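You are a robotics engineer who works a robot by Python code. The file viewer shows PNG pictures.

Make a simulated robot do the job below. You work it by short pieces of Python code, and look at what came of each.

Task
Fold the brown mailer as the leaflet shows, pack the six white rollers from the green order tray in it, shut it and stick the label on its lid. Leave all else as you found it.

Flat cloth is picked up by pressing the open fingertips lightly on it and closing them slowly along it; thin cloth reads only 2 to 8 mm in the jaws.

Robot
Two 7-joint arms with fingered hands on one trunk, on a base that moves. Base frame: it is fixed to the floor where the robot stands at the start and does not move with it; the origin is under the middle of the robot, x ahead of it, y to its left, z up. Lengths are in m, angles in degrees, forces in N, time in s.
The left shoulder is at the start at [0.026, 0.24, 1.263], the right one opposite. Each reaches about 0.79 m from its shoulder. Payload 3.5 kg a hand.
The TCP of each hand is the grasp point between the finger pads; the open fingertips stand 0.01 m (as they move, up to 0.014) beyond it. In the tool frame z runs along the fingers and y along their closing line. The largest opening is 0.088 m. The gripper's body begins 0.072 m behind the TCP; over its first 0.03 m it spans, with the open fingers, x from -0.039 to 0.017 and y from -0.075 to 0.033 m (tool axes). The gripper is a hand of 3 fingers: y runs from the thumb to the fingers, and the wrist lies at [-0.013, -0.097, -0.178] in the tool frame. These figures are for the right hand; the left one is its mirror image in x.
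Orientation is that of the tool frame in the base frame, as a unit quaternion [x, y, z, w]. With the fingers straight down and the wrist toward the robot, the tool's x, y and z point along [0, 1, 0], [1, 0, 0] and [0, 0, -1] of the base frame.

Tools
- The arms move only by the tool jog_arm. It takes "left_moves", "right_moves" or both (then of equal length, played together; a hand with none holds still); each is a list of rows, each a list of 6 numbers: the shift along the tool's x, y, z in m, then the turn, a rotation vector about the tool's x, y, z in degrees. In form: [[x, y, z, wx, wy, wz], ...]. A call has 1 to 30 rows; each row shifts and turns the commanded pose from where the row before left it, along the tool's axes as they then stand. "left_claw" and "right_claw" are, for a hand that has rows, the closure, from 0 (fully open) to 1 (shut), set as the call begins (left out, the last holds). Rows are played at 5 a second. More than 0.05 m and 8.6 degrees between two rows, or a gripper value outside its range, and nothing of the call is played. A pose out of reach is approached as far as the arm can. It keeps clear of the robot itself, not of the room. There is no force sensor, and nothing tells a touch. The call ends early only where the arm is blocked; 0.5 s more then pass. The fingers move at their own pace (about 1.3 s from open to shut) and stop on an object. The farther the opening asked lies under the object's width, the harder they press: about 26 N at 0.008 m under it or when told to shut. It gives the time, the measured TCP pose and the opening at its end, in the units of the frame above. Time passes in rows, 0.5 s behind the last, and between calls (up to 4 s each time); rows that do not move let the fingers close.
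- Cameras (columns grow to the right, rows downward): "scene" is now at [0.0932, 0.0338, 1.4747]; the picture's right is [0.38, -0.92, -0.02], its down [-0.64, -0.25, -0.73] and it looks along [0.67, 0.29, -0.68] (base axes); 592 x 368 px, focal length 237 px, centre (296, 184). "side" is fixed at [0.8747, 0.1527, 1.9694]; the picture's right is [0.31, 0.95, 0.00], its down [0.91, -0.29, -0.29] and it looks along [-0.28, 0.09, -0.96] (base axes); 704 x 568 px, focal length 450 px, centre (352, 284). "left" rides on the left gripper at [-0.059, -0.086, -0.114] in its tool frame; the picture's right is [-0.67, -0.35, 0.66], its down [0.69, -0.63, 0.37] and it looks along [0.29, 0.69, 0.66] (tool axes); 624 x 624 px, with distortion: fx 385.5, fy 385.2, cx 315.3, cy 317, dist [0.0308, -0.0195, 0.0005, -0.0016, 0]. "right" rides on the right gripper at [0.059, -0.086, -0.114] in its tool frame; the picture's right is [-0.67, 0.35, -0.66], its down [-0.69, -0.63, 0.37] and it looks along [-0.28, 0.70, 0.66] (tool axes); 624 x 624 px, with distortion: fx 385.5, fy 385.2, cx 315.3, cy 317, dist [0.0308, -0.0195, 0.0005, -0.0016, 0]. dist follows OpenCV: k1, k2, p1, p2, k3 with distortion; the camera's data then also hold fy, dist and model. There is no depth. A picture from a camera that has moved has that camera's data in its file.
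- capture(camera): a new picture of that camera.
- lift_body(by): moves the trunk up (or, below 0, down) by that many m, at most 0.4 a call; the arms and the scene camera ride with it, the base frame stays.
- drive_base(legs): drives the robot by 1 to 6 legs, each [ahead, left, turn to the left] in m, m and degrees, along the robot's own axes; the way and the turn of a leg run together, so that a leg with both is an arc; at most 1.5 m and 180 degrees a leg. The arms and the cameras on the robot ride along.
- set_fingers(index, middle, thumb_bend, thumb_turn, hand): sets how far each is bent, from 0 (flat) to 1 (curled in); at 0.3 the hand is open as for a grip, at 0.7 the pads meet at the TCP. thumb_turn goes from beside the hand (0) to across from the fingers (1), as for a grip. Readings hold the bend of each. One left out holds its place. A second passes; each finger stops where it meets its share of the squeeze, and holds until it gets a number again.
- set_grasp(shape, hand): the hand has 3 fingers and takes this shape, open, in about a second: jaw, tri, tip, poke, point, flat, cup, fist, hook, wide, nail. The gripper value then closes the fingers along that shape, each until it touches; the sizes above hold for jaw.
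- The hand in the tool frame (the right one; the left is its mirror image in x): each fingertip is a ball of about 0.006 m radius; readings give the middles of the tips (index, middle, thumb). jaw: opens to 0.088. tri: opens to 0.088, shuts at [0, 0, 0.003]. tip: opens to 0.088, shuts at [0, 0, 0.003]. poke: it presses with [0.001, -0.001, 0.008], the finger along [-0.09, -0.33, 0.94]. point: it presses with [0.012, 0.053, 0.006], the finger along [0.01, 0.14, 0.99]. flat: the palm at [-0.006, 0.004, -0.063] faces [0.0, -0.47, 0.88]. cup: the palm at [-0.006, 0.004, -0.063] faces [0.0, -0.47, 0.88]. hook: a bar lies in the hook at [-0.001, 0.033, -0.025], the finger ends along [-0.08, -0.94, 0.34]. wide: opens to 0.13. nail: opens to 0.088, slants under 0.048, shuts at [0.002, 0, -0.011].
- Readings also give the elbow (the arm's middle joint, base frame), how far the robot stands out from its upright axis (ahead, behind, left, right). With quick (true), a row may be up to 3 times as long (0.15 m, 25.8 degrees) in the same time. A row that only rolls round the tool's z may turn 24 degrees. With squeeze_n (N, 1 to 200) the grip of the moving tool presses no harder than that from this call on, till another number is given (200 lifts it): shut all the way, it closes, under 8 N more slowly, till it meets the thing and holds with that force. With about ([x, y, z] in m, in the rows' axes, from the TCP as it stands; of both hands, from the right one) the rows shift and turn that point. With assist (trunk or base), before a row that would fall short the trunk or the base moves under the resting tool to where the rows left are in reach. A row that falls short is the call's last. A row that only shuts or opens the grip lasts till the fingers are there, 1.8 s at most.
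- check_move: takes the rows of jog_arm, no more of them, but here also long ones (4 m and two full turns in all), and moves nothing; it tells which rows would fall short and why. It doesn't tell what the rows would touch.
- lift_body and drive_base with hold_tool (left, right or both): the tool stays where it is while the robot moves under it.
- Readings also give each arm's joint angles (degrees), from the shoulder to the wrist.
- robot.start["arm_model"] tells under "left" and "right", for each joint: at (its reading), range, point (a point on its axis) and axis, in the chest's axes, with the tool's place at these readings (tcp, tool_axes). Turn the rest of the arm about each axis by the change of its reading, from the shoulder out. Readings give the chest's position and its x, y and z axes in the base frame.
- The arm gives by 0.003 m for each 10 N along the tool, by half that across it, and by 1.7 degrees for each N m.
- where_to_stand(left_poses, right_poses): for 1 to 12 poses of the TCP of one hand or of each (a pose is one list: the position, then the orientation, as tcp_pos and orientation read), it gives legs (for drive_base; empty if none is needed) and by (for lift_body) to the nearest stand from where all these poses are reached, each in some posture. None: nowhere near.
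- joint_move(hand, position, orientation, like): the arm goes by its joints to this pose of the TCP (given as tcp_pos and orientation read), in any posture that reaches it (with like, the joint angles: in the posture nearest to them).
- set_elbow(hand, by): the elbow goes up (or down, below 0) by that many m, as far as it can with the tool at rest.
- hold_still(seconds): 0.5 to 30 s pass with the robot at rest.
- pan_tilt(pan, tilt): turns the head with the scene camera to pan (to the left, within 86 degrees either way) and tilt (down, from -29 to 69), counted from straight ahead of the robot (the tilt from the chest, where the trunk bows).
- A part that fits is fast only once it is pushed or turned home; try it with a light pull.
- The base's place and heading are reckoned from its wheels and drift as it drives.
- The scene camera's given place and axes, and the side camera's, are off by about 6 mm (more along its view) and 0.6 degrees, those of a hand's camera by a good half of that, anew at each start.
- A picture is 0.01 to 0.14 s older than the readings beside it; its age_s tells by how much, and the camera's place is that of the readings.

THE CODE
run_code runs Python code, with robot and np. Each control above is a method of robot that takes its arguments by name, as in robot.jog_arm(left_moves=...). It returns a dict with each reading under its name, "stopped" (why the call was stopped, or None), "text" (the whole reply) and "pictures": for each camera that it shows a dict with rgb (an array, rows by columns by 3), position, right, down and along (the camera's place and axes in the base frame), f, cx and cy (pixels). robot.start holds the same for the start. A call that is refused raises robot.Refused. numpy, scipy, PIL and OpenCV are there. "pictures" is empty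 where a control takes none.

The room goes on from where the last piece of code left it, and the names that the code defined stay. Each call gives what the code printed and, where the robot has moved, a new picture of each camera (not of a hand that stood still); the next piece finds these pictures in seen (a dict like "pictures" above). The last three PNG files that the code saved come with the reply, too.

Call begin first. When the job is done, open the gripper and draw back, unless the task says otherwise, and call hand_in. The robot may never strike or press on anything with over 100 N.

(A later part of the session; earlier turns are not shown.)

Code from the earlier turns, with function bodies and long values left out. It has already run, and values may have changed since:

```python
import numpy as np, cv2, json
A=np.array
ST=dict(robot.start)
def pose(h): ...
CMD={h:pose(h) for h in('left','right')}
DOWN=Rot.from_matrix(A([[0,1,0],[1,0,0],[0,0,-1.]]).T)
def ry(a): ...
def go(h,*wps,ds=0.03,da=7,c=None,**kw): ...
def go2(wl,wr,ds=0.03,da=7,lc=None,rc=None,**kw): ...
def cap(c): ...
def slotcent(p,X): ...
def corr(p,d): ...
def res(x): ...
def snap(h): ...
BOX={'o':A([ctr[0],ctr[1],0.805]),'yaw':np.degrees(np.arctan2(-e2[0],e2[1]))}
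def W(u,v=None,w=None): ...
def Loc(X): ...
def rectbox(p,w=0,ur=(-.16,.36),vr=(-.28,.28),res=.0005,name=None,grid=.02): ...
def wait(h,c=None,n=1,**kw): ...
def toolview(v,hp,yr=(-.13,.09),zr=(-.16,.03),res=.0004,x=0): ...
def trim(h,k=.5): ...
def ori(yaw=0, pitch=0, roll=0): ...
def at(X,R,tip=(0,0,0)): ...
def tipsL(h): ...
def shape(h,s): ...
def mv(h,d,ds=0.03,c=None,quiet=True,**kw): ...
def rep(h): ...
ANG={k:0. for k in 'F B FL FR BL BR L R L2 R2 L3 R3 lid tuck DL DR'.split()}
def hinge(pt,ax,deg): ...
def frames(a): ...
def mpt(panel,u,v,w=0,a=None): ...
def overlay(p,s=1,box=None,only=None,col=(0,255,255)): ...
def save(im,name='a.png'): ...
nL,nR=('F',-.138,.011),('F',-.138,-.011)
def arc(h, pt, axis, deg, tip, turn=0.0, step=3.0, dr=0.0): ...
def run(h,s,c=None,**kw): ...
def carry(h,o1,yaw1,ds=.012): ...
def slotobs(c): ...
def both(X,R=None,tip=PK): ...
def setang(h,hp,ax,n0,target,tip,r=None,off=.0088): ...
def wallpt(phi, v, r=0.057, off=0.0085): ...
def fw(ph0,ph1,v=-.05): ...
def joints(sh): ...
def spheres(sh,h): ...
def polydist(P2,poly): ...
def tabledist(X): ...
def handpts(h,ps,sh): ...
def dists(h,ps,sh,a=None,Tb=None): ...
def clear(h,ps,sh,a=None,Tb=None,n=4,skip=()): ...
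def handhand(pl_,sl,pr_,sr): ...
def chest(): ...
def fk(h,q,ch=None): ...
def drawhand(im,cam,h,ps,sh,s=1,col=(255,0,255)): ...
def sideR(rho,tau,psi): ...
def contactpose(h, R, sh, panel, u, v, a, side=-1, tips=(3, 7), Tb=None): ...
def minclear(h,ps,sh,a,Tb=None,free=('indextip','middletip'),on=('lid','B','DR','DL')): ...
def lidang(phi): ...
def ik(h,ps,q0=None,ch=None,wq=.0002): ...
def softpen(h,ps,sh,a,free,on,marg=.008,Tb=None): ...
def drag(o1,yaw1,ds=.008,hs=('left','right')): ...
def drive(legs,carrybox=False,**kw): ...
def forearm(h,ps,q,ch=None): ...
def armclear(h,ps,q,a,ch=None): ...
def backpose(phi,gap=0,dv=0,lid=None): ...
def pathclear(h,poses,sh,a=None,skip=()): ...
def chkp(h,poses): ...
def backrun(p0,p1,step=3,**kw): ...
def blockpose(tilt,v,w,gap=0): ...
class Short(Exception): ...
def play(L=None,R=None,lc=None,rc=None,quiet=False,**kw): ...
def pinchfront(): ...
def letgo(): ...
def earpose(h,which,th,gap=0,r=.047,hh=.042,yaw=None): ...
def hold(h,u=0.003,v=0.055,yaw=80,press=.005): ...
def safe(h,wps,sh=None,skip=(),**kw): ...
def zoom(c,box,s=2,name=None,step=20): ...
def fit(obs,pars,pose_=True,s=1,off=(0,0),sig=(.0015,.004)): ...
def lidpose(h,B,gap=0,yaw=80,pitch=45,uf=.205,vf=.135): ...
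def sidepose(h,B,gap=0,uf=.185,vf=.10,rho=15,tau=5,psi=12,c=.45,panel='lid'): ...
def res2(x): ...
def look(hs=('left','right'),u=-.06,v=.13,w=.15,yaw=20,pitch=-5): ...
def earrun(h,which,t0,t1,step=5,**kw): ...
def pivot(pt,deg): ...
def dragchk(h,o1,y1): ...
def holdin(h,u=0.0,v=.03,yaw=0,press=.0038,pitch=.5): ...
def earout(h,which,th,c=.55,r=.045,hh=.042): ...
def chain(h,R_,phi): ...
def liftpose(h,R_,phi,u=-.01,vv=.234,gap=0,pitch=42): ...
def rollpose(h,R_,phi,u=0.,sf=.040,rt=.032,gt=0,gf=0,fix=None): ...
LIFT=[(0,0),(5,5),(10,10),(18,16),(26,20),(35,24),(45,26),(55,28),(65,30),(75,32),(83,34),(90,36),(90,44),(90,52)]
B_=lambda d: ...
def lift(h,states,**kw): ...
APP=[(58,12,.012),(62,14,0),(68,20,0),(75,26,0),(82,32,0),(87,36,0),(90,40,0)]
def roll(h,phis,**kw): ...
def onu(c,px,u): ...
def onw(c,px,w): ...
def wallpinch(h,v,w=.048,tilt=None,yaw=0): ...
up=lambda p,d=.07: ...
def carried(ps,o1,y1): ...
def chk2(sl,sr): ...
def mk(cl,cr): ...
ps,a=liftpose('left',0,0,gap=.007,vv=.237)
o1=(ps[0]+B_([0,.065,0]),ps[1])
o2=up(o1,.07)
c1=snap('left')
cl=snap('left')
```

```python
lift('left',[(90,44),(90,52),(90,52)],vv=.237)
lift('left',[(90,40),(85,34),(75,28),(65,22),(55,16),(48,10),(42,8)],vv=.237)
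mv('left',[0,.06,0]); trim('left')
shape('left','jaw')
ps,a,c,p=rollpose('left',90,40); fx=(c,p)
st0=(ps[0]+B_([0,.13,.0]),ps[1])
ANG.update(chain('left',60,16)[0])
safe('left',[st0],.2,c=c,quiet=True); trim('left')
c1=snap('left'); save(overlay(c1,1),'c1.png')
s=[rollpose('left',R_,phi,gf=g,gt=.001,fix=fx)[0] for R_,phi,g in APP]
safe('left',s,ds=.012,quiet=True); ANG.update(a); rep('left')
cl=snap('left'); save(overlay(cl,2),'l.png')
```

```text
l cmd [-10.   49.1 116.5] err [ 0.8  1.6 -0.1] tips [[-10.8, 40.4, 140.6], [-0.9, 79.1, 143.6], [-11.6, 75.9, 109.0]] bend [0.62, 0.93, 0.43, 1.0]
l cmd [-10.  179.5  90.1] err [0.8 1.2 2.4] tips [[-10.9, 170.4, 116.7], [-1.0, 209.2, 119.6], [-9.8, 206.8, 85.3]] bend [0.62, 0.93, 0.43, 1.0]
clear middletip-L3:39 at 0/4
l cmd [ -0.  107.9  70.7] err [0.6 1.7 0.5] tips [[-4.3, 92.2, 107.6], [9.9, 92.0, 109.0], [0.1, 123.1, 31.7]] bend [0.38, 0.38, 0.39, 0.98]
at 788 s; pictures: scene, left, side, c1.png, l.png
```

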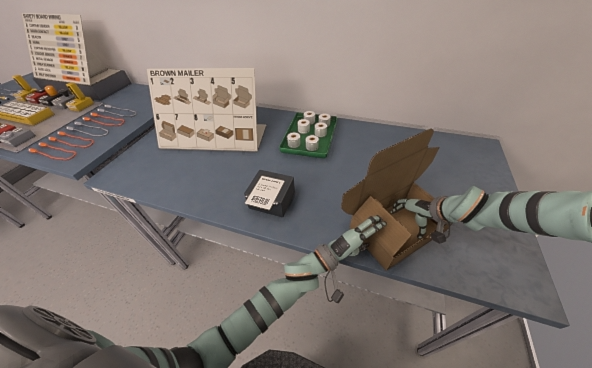

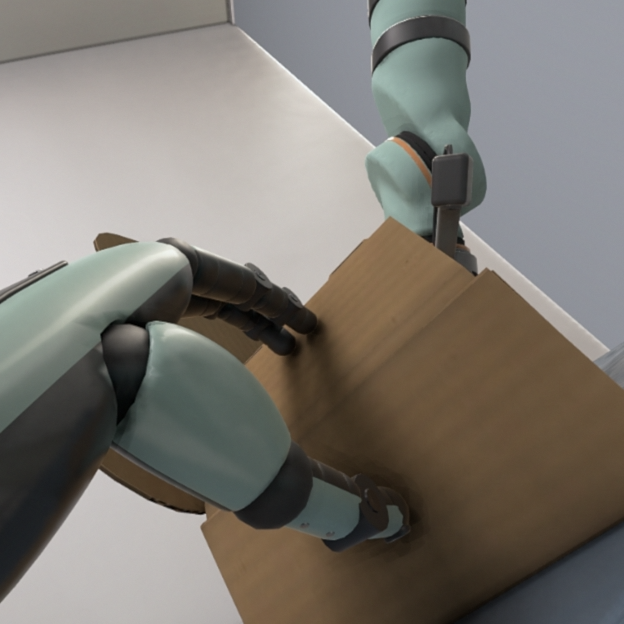

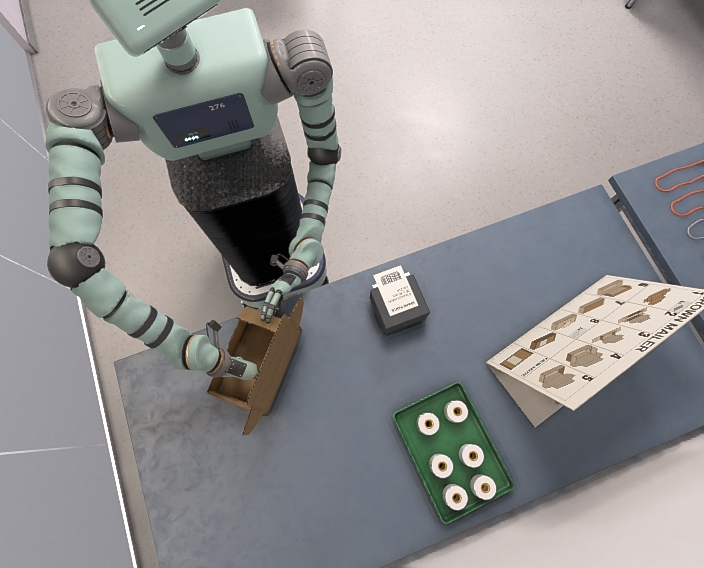

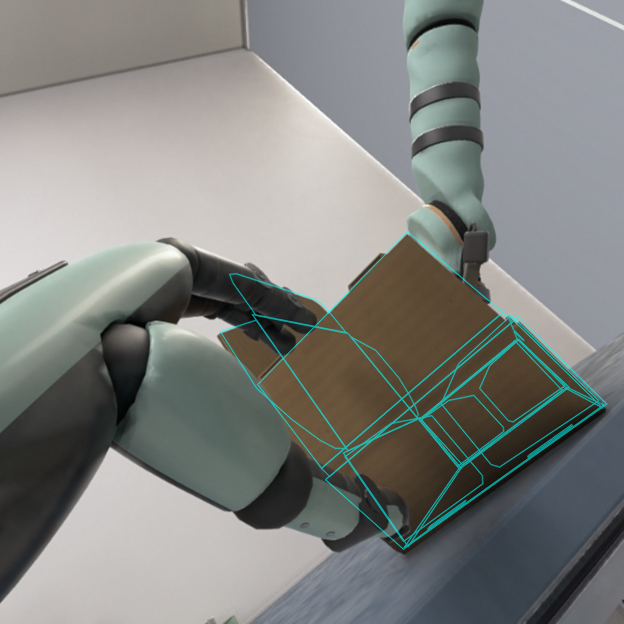

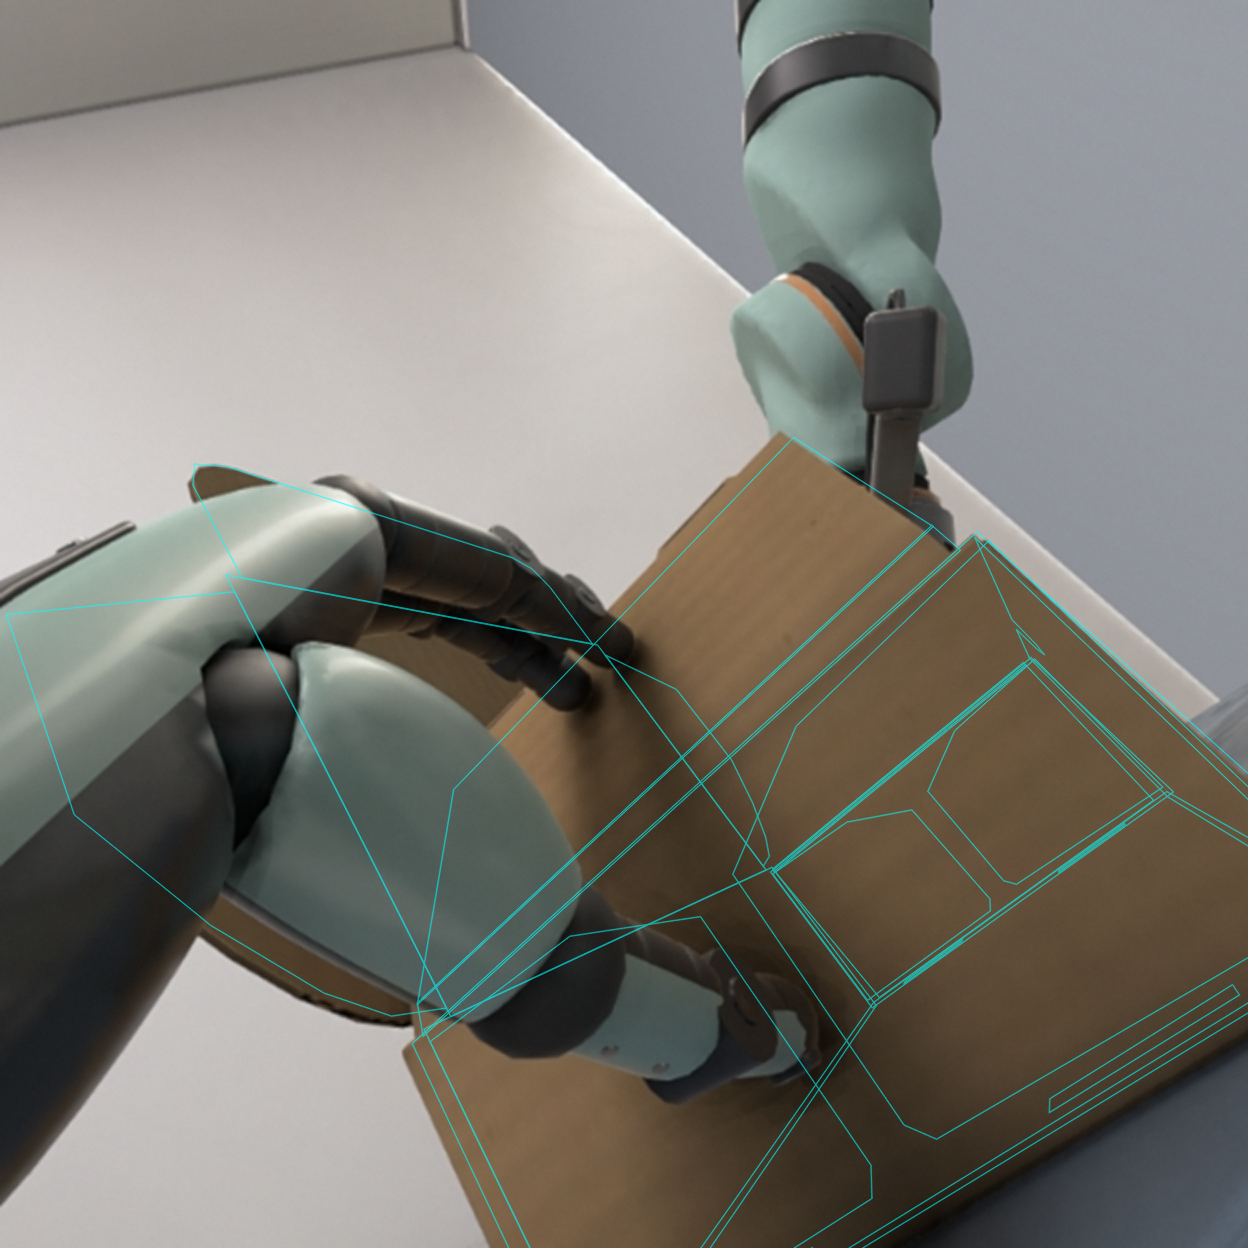

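```python
roll('left',[63,76,88,100,110,120],gt=.0015)
c1=snap('left'); save(overlay(c1,1),'c1.png')
roll('left',[129,137,145,152,159],gt=.0012)
cl=snap('left'); save(overlay(cl,2),'l.png'); cr=snap('right'); save(zoom(cr,(0,0,224,220),3),'r.png')
```

```text
63 0.24 l cmd [ -0.  101.6  65.6] err [ 1.1  0.5 -0.1] tips [[-4.1, 77.2, 97.8], [10.7, 78.1, 95.1], [2.0, 123.6, 31.9]] bend [0.39, 0.4, 0.41, 0.99]
76 0.27 l cmd [-0.  98.8 61.7] err [1.1 1.2 1.1] tips [[-3.7, 72.6, 89.0], [9.9, 72.2, 88.2], [1.7, 124.7, 32.5]] bend [0.41, 0.41, 0.42, 0.99]
88 0.32 l cmd [-0.  97.  57.7] err [ 0.1 -0.4  0. ] tips [[-4.9, 67.9, 79.2], [9.0, 67.4, 80.6], [0.2, 123.1, 31.2]] bend [0.43, 0.42, 0.43, 0.99]
100 0.37 l cmd [-0.  96.1 53.4] err [-0.3  0.9  0.3] tips [[-5.0, 68.1, 71.5], [8.7, 68.3, 71.4], [-1.0, 122.4, 30.9]] bend [0.44, 0.44, 0.45, 0.99]
110 0.42 l cmd [ 0.  96.1 49.8] err [ 1.5 -0.   1. ] tips [[-3.9, 66.4, 64.4], [10.7, 66.7, 64.4], [1.0, 121.0, 31.6]] bend [0.46, 0.46, 0.46, 1.0]
120 0.48 l cmd [-0.  96.6 46.4] err [0.  1.1 0.9] tips [[-5.0, 70.1, 56.7], [9.3, 69.3, 57.5], [0.5, 122.1, 32.1]] bend [0.49, 0.48, 0.49, 1.0]
129 0.53 l cmd [ 0.  97.4 43.3] err [-1.2 -0.7  0.6] tips [[-6.6, 70.0, 50.5], [7.8, 69.1, 49.4], [-1.5, 119.5, 32.4]] bend [0.51, 0.5, 0.51, 1.0]
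137 0.58 l cmd [-0.  98.5 40.8] err [-0.6  0.3  0.1] tips [[-5.6, 75.6, 44.4], [8.4, 74.9, 44.6], [0.0, 119.2, 33.6]] bend [0.54, 0.53, 0.54, 1.0]
145 0.63 l cmd [  0. 100.  38.] err [-0.5 -0.   1.3] tips [[-5.0, 76.4, 41.4], [8.9, 76.8, 40.9], [-0.2, 119.5, 33.0]] bend [0.55, 0.54, 0.55, 1.0]
152 0.68 l cmd [ -0.  101.6  35.6] err [0.1 2.8 0.6] tips [[-5.5, 87.0, 36.2], [9.0, 85.5, 37.0], [-0.4, 120.1, 31.5]] bend [0.6, 0.59, 0.6, 1.0]
159 0.73 l cmd [ -0.  103.4  33.4] err [0.5 1.2 1.5] tips [[-4.5, 87.0, 34.2], [9.0, 86.5, 35.1], [-0.0, 120.4, 30.8]] bend [0.61, 0.6, 0.59, 1.0]
at 802 s; pictures: scene, left, side, c1.png, l.png, r.png
```

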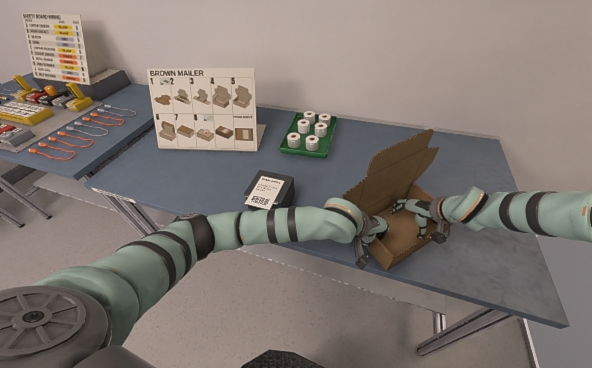

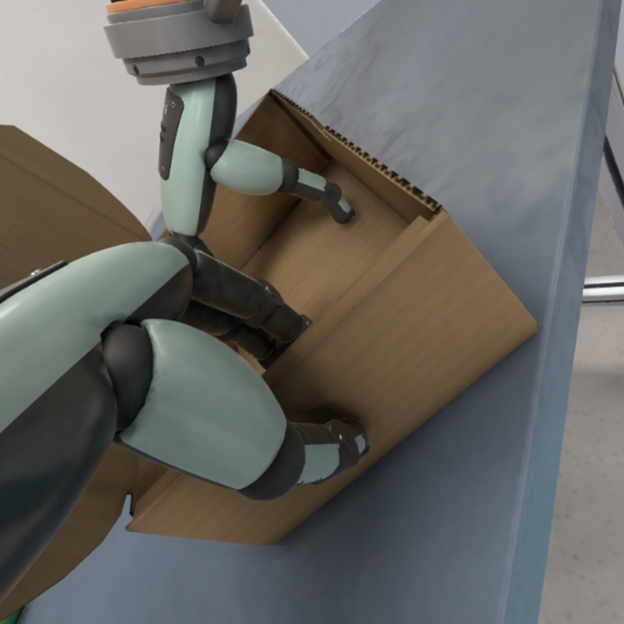

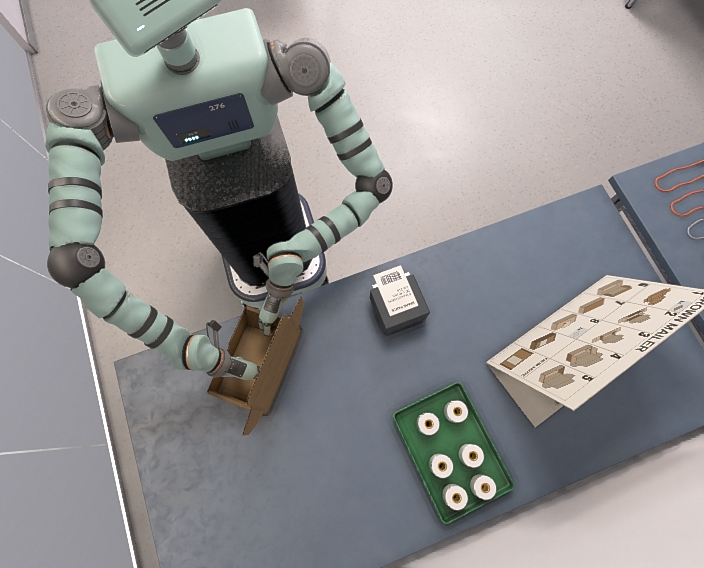

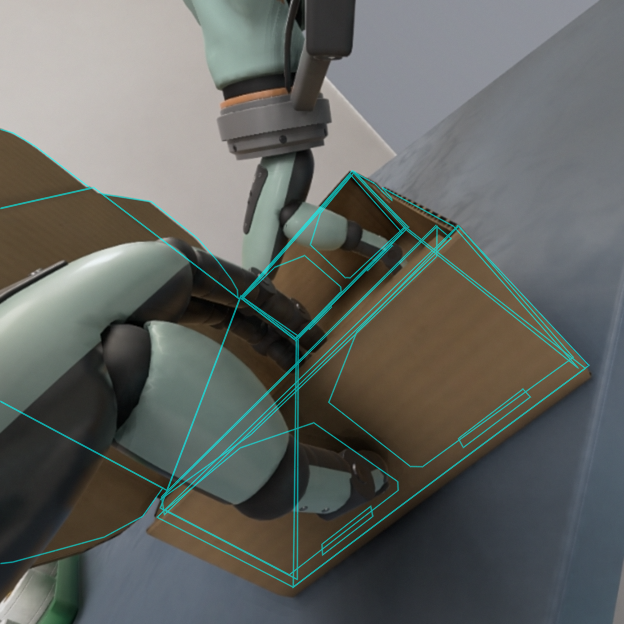

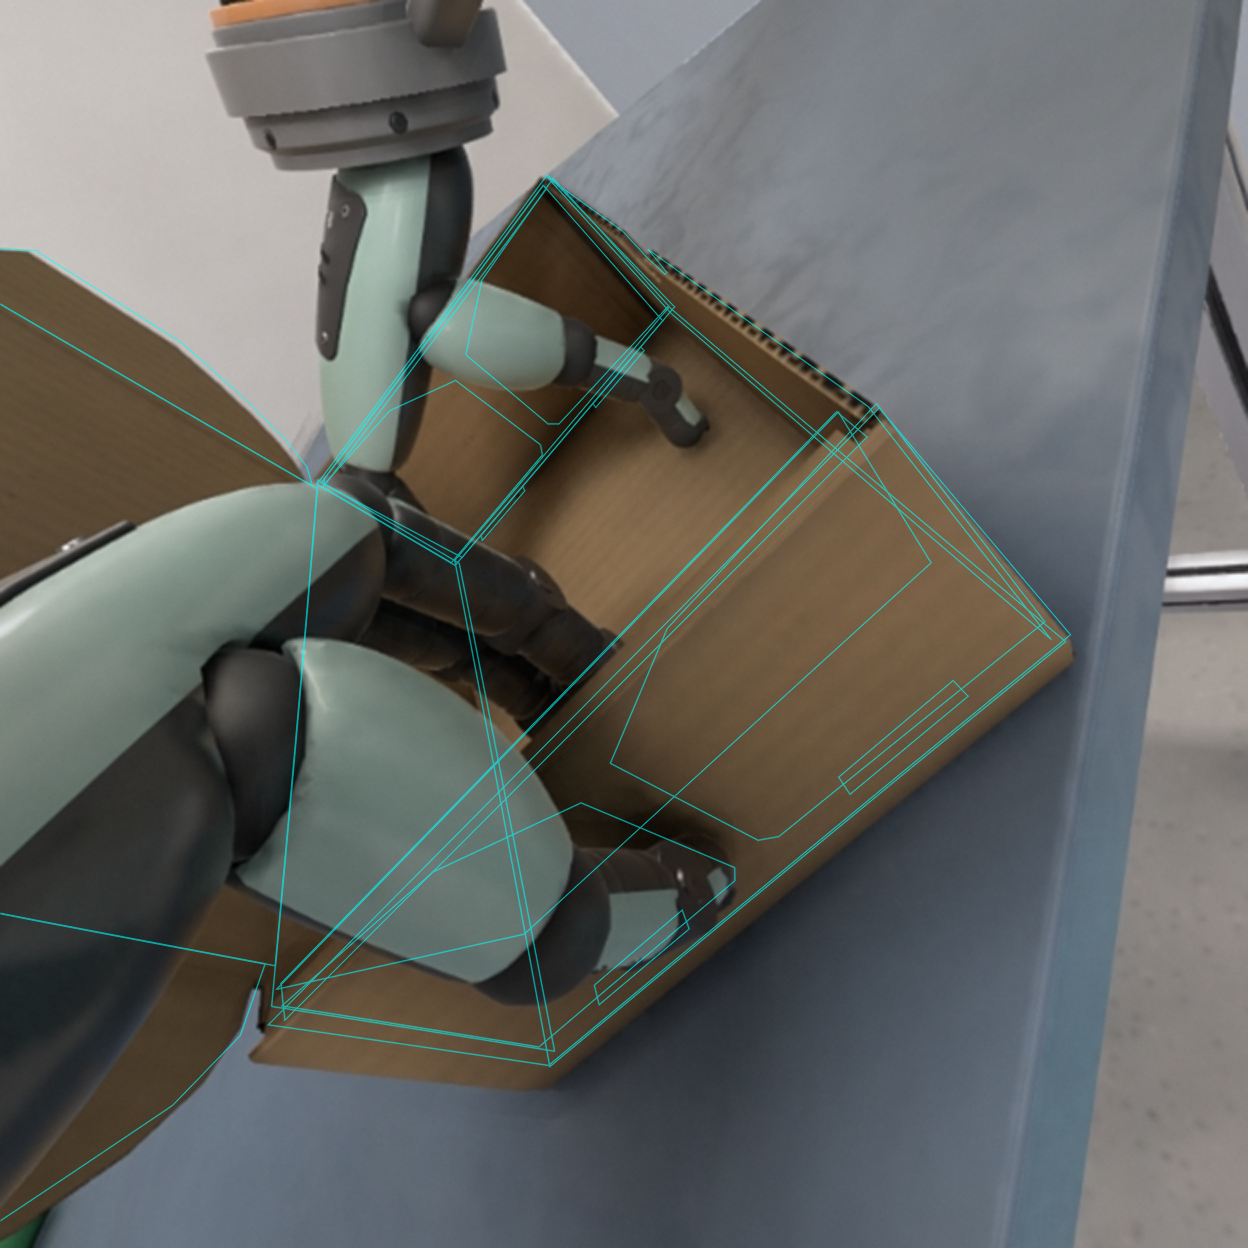

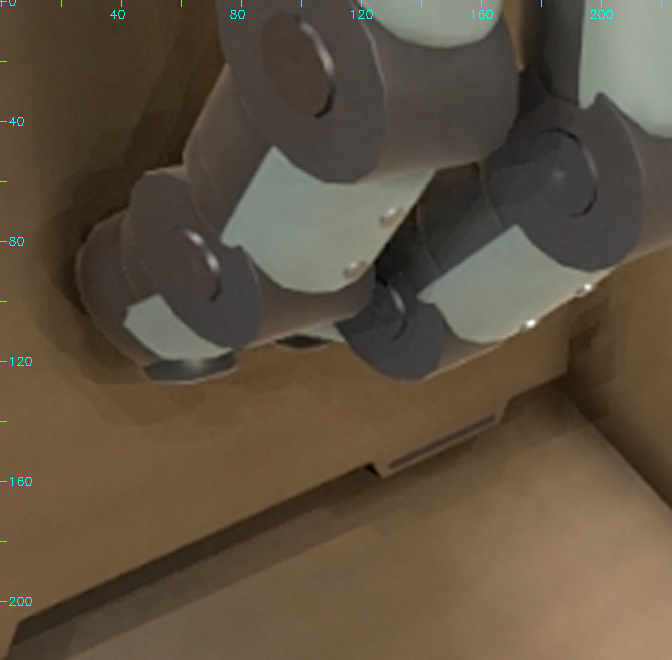

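```python
go('left',at([0,.1065,.0320],ori(-90,5)),c=.82,quiet=True); rep('left')
go('left',at([0,.1095,.0320],ori(-90,3)),c=1,quiet=True,squeeze_n=26); wait('left',n=3); rep('left'); print(ST['left_grip_width'])
for i in range(4):
    if ST['left_grip_width']<.0105: break
    mv('left',[0,0,.002]); wait('left',n=3); rep('left'); print(ST['left_grip_width'])
rep('right')
cr=snap('right'); save(zoom(cr,(0,0,224,220),3),'r.png')
```

```text
l cmd [  0.  106.5  32. ] err [-0.5  0.8  0.3] tips [[-5.6, 90.7, 30.4], [8.6, 90.2, 31.5], [-0.3, 119.2, 30.5]] bend [0.61, 0.61, 0.62, 1.0]
l cmd [  0.  109.5  32. ] err [-0.8 -1.9  0.8] tips [[-7.5, 91.8, 30.9], [8.6, 91.5, 31.1], [-1.3, 119.3, 29.8]] bend [0.62, 0.61, 0.64, 1.0]
0.0175
l cmd [  0.  109.5  34. ] err [-0.5 -1.8 -1. ] tips [[-7.0, 91.7, 30.4], [8.9, 91.6, 31.2], [-1.0, 119.4, 30.1]] bend [0.62, 0.61, 0.64, 1.0]
0.0175
l cmd [  0.  109.5  36. ] err [ 0.2  0.2 -0.7] tips [[-4.4, 96.4, 32.8], [8.6, 95.7, 34.0], [-0.4, 120.9, 33.0]] bend [0.64, 0.63, 0.64, 1.0]
0.0158
l cmd [  0.  109.5  38. ] err [ 2.4  1.1 -1.5] tips [[-2.6, 96.6, 34.7], [10.4, 97.2, 34.0], [2.0, 120.5, 34.4]] bend [0.65, 0.65, 0.64, 1.0]
0.0151
l cmd [  0.  109.5  40. ] err [-0.6 -0.3  0.8] tips [[-1.2, 100.5, 39.0], [7.0, 98.4, 39.9], [-0.7, 115.2, 39.7]] bend [0.7, 0.69, 0.67, 1.0]
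0.0112
r cmd [ -0.  -30.    3.8] err [1.9 0.2 6.4] tips [[51.0, -24.4, 9.2], [52.2, -39.2, 8.5], [-45.1, -29.6, 8.5]] bend [0.3, 0.3, 0.38, 0.97]
at 815 s; pictures: scene, left, side, r.png
```

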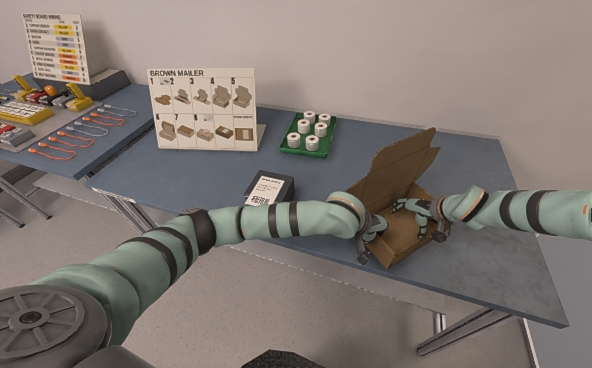

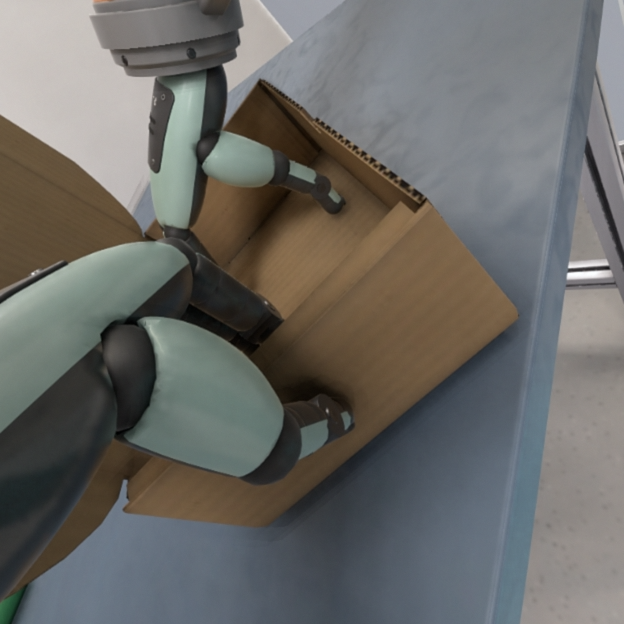

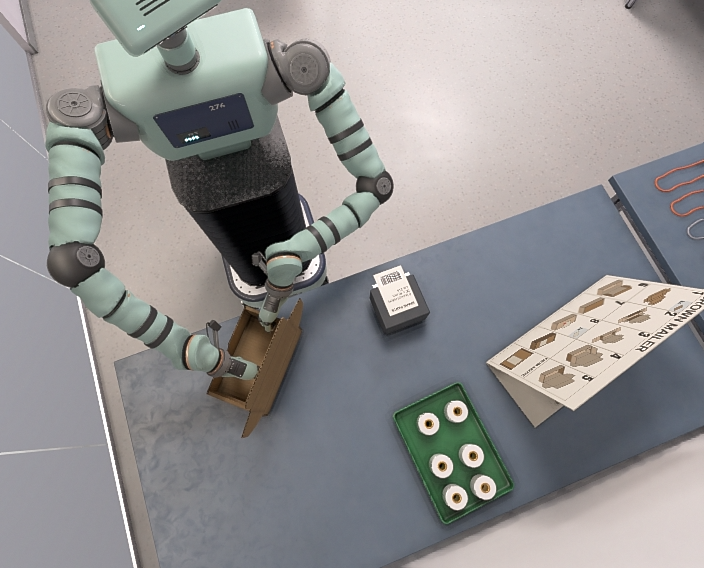

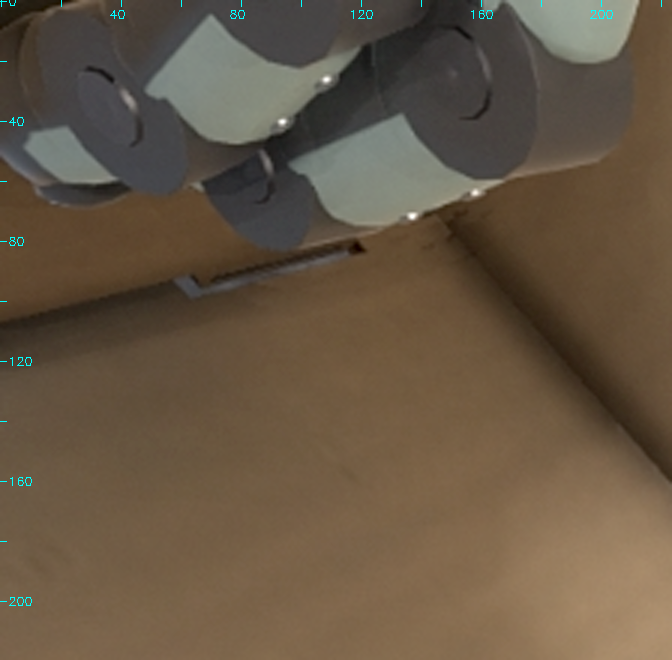

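```python
mv('left',[0,.0005,-.005],ds=.002); mv('left',[0,0,-.005],ds=.002); wait('left',n=2); rep('left'); print(ST['left_grip_width'])
mv('left',[0,0,.002])
wait('left',c=.8,n=2); wait('left',c=.65,n=2); wait('left',c=.5,n=2)
mv('left',[0,0,.07]); mv('left',[-.02,.05,.03]); trim('left'); ANG.update(L=90,L2=90,L3=90,R=90,R2=90,R3=90)
c1=snap('right'); save(zoom(c1,(0,0,224,220),3),'c1.png')
mv('right',[0,0,.012]); mv('right',[-.012,0,.10]); trim('right')
safe('right',[at([-.06,-.10,.15],ori(10,-5))],0.,quiet=True); trim('right')
safe('left',[at([-.05,.15,.15],ori(-60,0))],.5,quiet=True); trim('left')
cl=snap('left'); cr=snap('right'); save(overlay(cl,2),'l.png'); save(overlay(cr,2),'r.png')
```

```text
l cmd [  0. 110.  30.] err [-0.5 -0.1  3.7] tips [[-3.1, 102.2, 31.7], [11.1, 100.2, 31.8], [1.9, 117.9, 30.9]] bend [0.7, 0.69, 0.67, 1.0]
0.0071
clear middle-lid:34 at 0/4
clear indextip-L2:62 at 0/5
at 833 s; pictures: scene, right, left, side, c1.png, l.png, r.png
```

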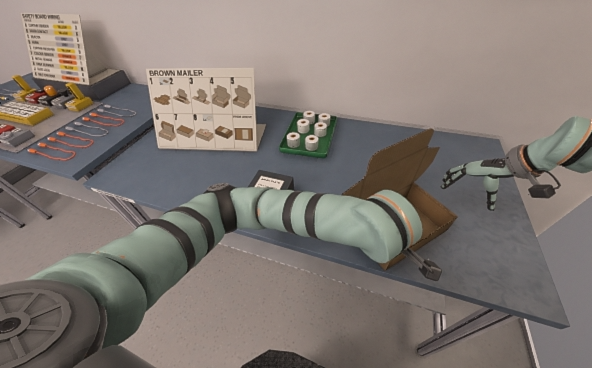

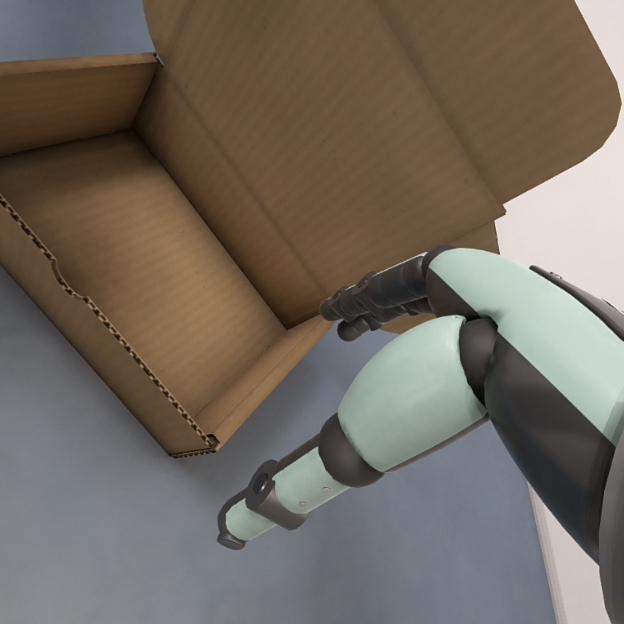

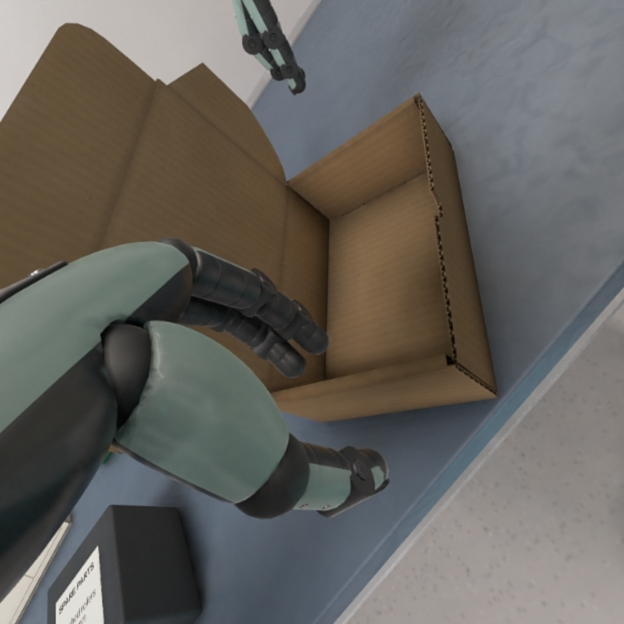

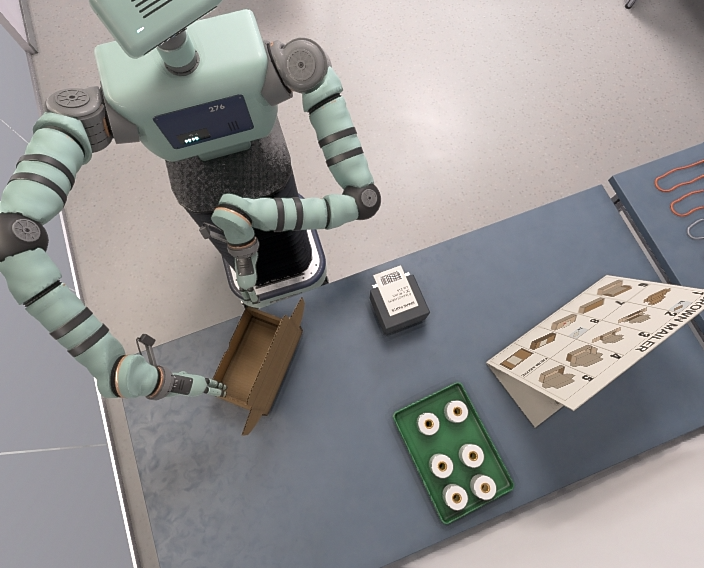

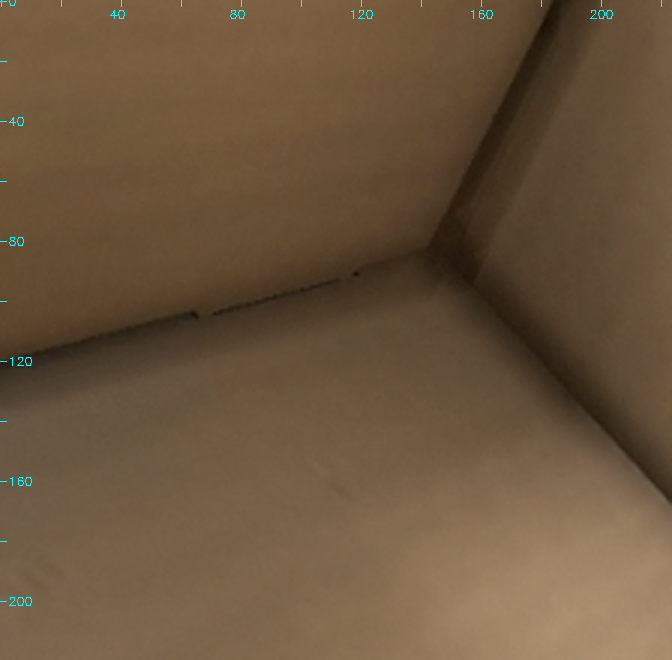

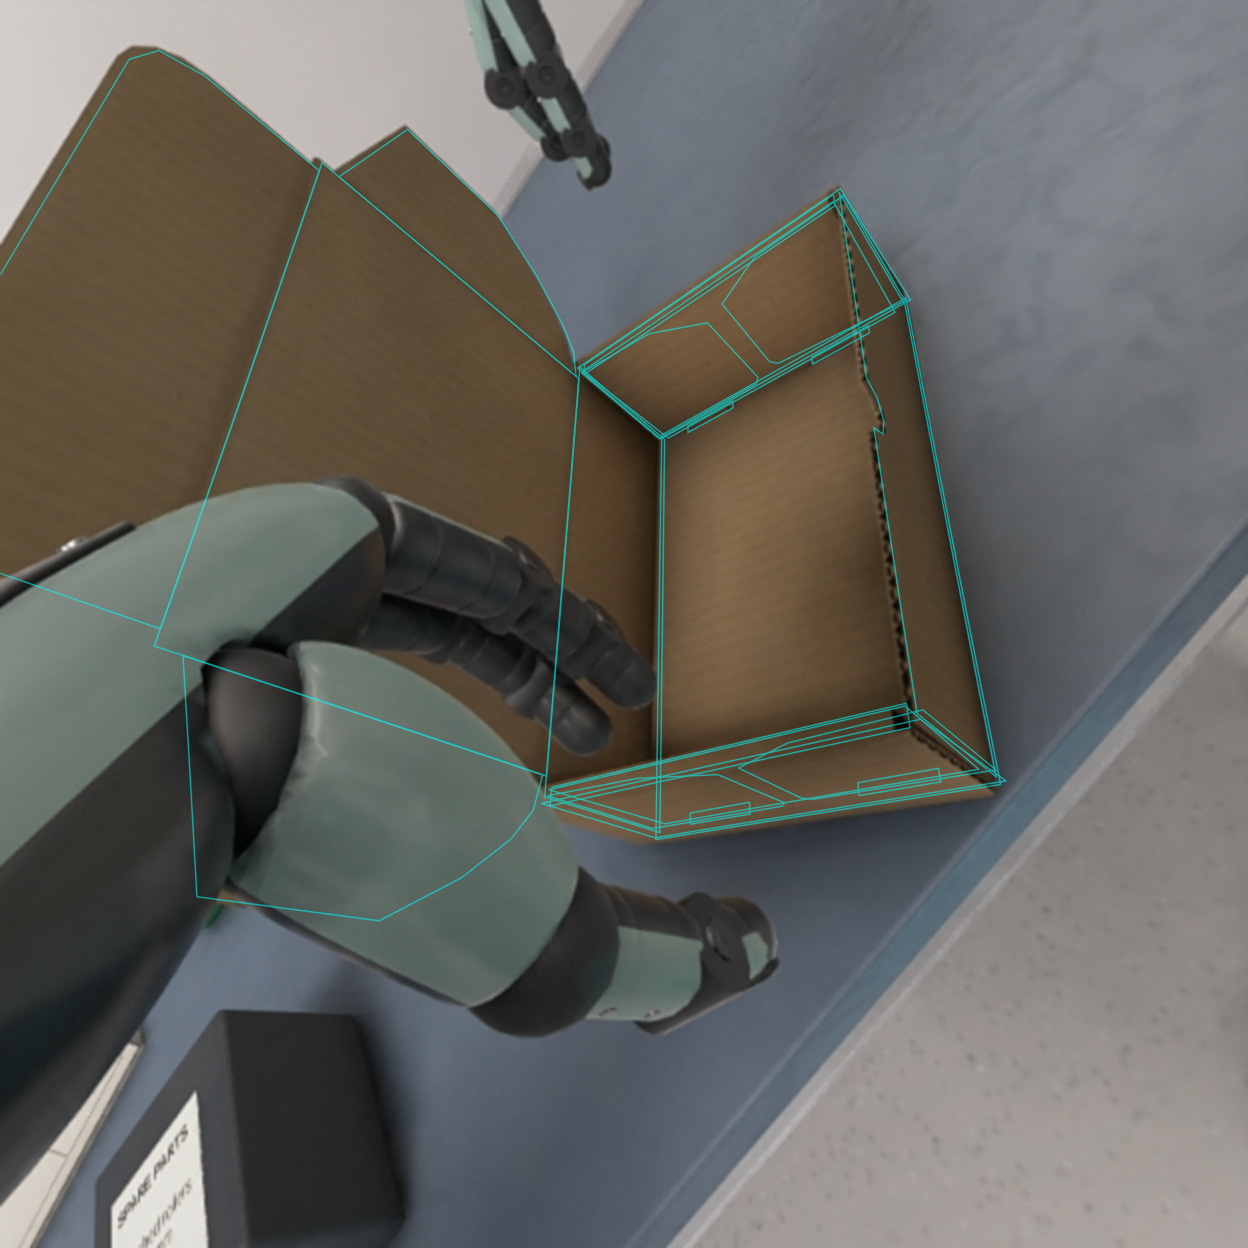

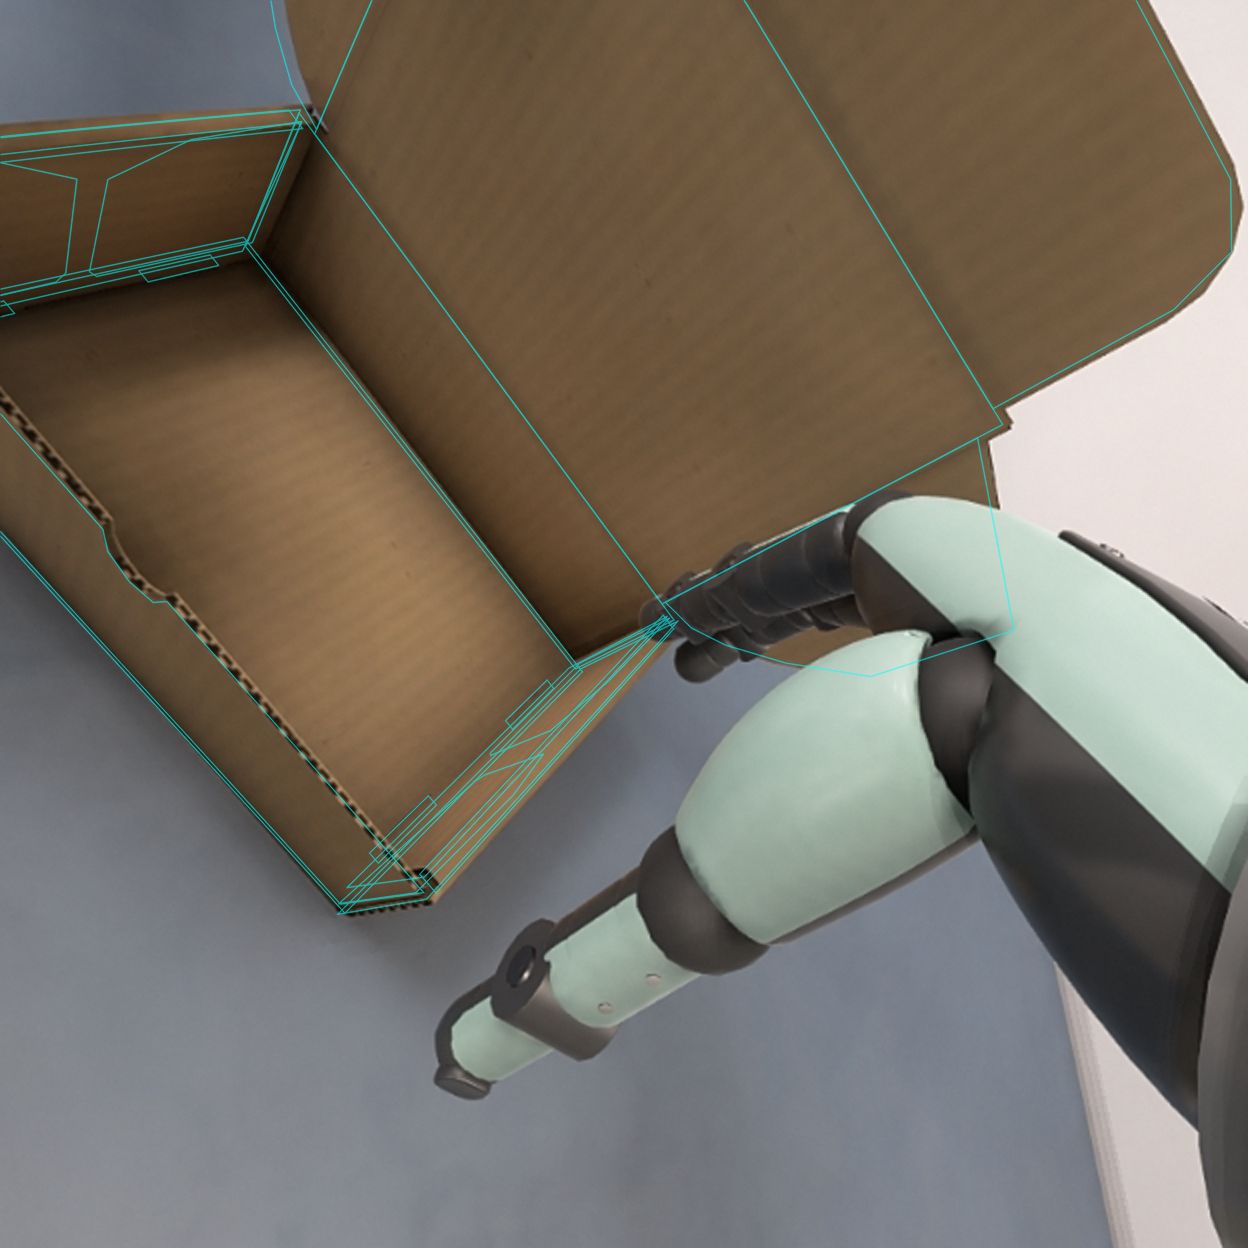

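```python
print({k:ST[k] for k in('trunk travel left (down, up)','robot x, y, heading','stands out','chest position','chest axes')})
def pq(p,R): return list(map(float,p))+list(map(float,R.as_quat()))
for pt in(0,20,35):
    for P_ in([[1.10,.40,.835],[1.10,.33,.835]],[[1.03,.40,.835],[1.03,.33,.835]],[[.93,.40,.835],[.93,.33,.835]]):
        r=robot.where_to_stand(left_poses=[pq(p,ry(-pt)*DOWN) for p in P_])
        print(pt,P_[0],r['text'][:300].replace('\n',' | '))
cs=snap('side'); save(zoom(cs,(340,240,560,540),4),'s.png')
```

```text
{'trunk travel left (down, up)': [-0.259, 0.195], 'robot x, y, heading': [0.0874, 0.0377, 0.1], 'stands out': [0.652, 0.263, 0.344, 0.401], 'chest position': [0.0931, 0.0418, 1.1823], 'chest axes': [[0.9944, -0.0003, -0.1058], [0.0004, 1.0, 0.0006], [0.1058, -0.0007, 0.9944]]}
0 [1.1, 0.4, 0.835] legs: [[0.225, 0.15, 0.0], [0.0, 0.0, -15.0]] | by: -0.2
0 [1.03, 0.4, 0.835] legs: [[0.3, 0.0, 0.0]] | by: -0.1
0 [0.93, 0.4, 0.835] legs: [[0.15, 0.0, 0.0]] | by: -0.2
20 [1.1, 0.4, 0.835] legs: [[0.3, 0.075, 0.0]] | by: -0.1
20 [1.03, 0.4, 0.835] legs: [[0.225, 0.0, 0.0]] | by: -0.2
20 [0.93, 0.4, 0.835] legs: [[0.075, 0.075, 0.0]] | by: -0.2
35 [1.1, 0.4, 0.835] legs: [[0.225, 0.075, 0.0]] | by: -0.2
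35 [1.03, 0.4, 0.835] legs: [[0.15, 0.075, 0.0]] | by: -0.2
35 [0.93, 0.4, 0.835] legs: [[0.075, 0.0, 0.0]] | by: -0.2
at 833 s; pictures: scene, side, s.png
```

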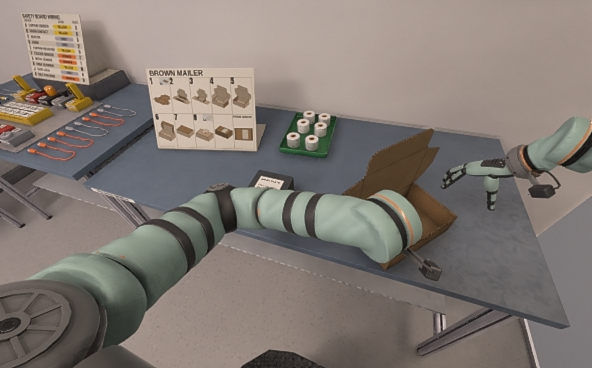

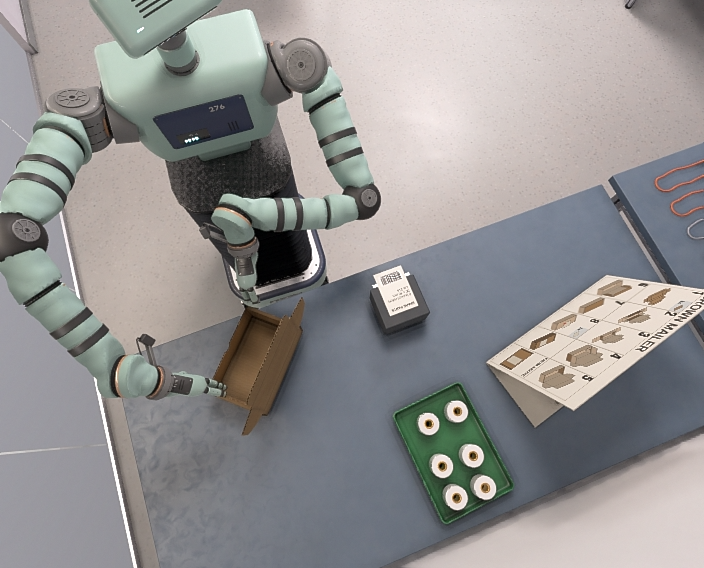

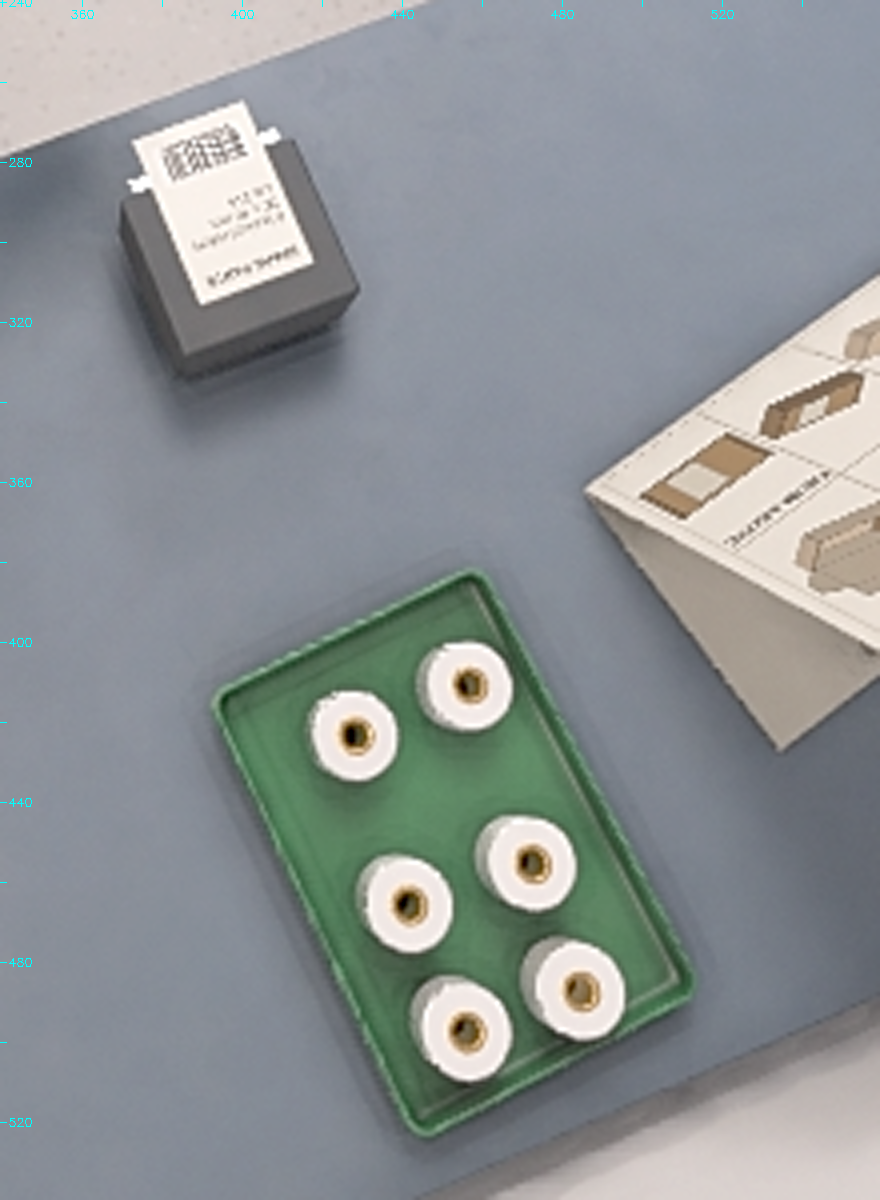

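```python
obs=[(cl,('DR',.25,-.16),(406,126)),(cl,('lid',.277,-.102),(317,158)),(cl,('R',-.0725,-.18,-.002),(836,187)),(cl,nL,(872,431)),(cl,('L',-.0725,.113,-.002),(994,792)),(cl,('F',-.138,.11),(908,722)),
(cr,nR,(175,596)),(cr,('R',-.0725,-.113,-.001),(341,913)),(cr,('lid',.277,-.102),(1011,425)),(cr,('B',.139,.11),(312,110))]
fit(obs,['F','B','lid'],s=2)
PL=at([-.015,.1095,.045],ori(-90,0)); PR=wallpinch('right',-.06,yaw=0,tilt=1)
print(handhand(PL,1.,PR,1.),clear('left',PL,.55),clear('right',PR,.55))
TT=[(BOX['o'][:2]+(A([.66,-.01])-BOX['o'][:2])*t,BOX['yaw']+(3-BOX['yaw'])*t) for t in np.linspace(.1,1,10)]
t=chk2([up(PL),PL]+[carried(PL,*t) for t in TT],[up(PR),PR]+[carried(PR,*t) for t in TT]); print(t[:200])
if t.startswith('every'):
    go2([up(PL)],[up(PR)],lc=.5,rc=.55,quiet=True); trim('left'); trim('right')
    go2([PL],[PR],ds=.015,quiet=True)
    play([CMD['left']]*3,[CMD['right']]*3,1,1,squeeze_n=10,quiet=True); rep('left'); rep('right')
    drag([.66,-.01],3)
    play([CMD['left']]*3,[CMD['right']]*3,.5,.5,quiet=True)
    go2([up(CMD['left'],.08)],[up(CMD['right'],.08)],quiet=True); trim('left'); trim('right')
    cl=snap('left'); cr=snap('right'); save(overlay(cl,2),'l.png'); save(overlay(cr,2),'r.png')
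```

```text
box [ 0.6546 -0.0301  0.8025] 51.28 {'F': '87.4±0.5', 'B': '89.9±1.3', 'lid': '0.3±2.1'} res [-0.4 -0.3  0.7  0.7  0.6 -0.2 -1.2  0.2  0.7  0.5 -0.2 -0.9 -1.3 -0.4  1.  -0.6  0.   0.2  0.1  0.9]
  cam [ 0.1 -0.5  1. ] [-0.06  0.12 -0.04]
  cam [-1.4 -0.1  0.4] [-0.06 -0.05 -0.05]
index/index:125 indextip-L3:15 middletip-L3:15 thumbtip-L:16 thumbtip-FL:19 indextip-F:18 middletip-F:19 thumbtip-F:19 thumb-F:23
every row is in reach
left fingertips at the last pose, as now bent (base frame): [[0.636, 0.071, 0.845], [0.651, 0.071, 0.845], [0.638, 0.128, 0.845]]
right fingertips at the last pose, as now bent (
l cmd [-15.  109.5  45. ] err [0.5 0.3 0.6] tips [[-18.6, 103.2, 41.9], [-5.7, 101.8, 42.9], [-13.8, 119.4, 41.9]] bend [0.68, 0.69, 0.68, 1.0]
r cmd [-73.2 -60.   46.7] err [-0.6 -1.  -0.6] tips [[-69.7, -56.1, 43.9], [-69.9, -70.0, 43.5], [-81.5, -60.7, 44.3]] bend [0.7, 0.71, 0.68, 1.0]
left p [0.6389 0.0991 0.8475] err mm [-0.4  0.5  0. ] rot [-0.1 -0.1 -0.1] w 0.0035 J [61.7, 29.3, -51.2, 63.3, 111.3, -75.4, -35.0]
right p [ 0.5891 -0.0751  0.8483] err mm [-0.9 -1.3 -0.9] rot [-0.3 -0.3  0.2] w 0.0004 J [102.0, 40.6, -124.9, 107.6, 48.4, -56.8, 136.2]
at 847 s; pictures: scene, right, left, side, l.png, r.png
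```

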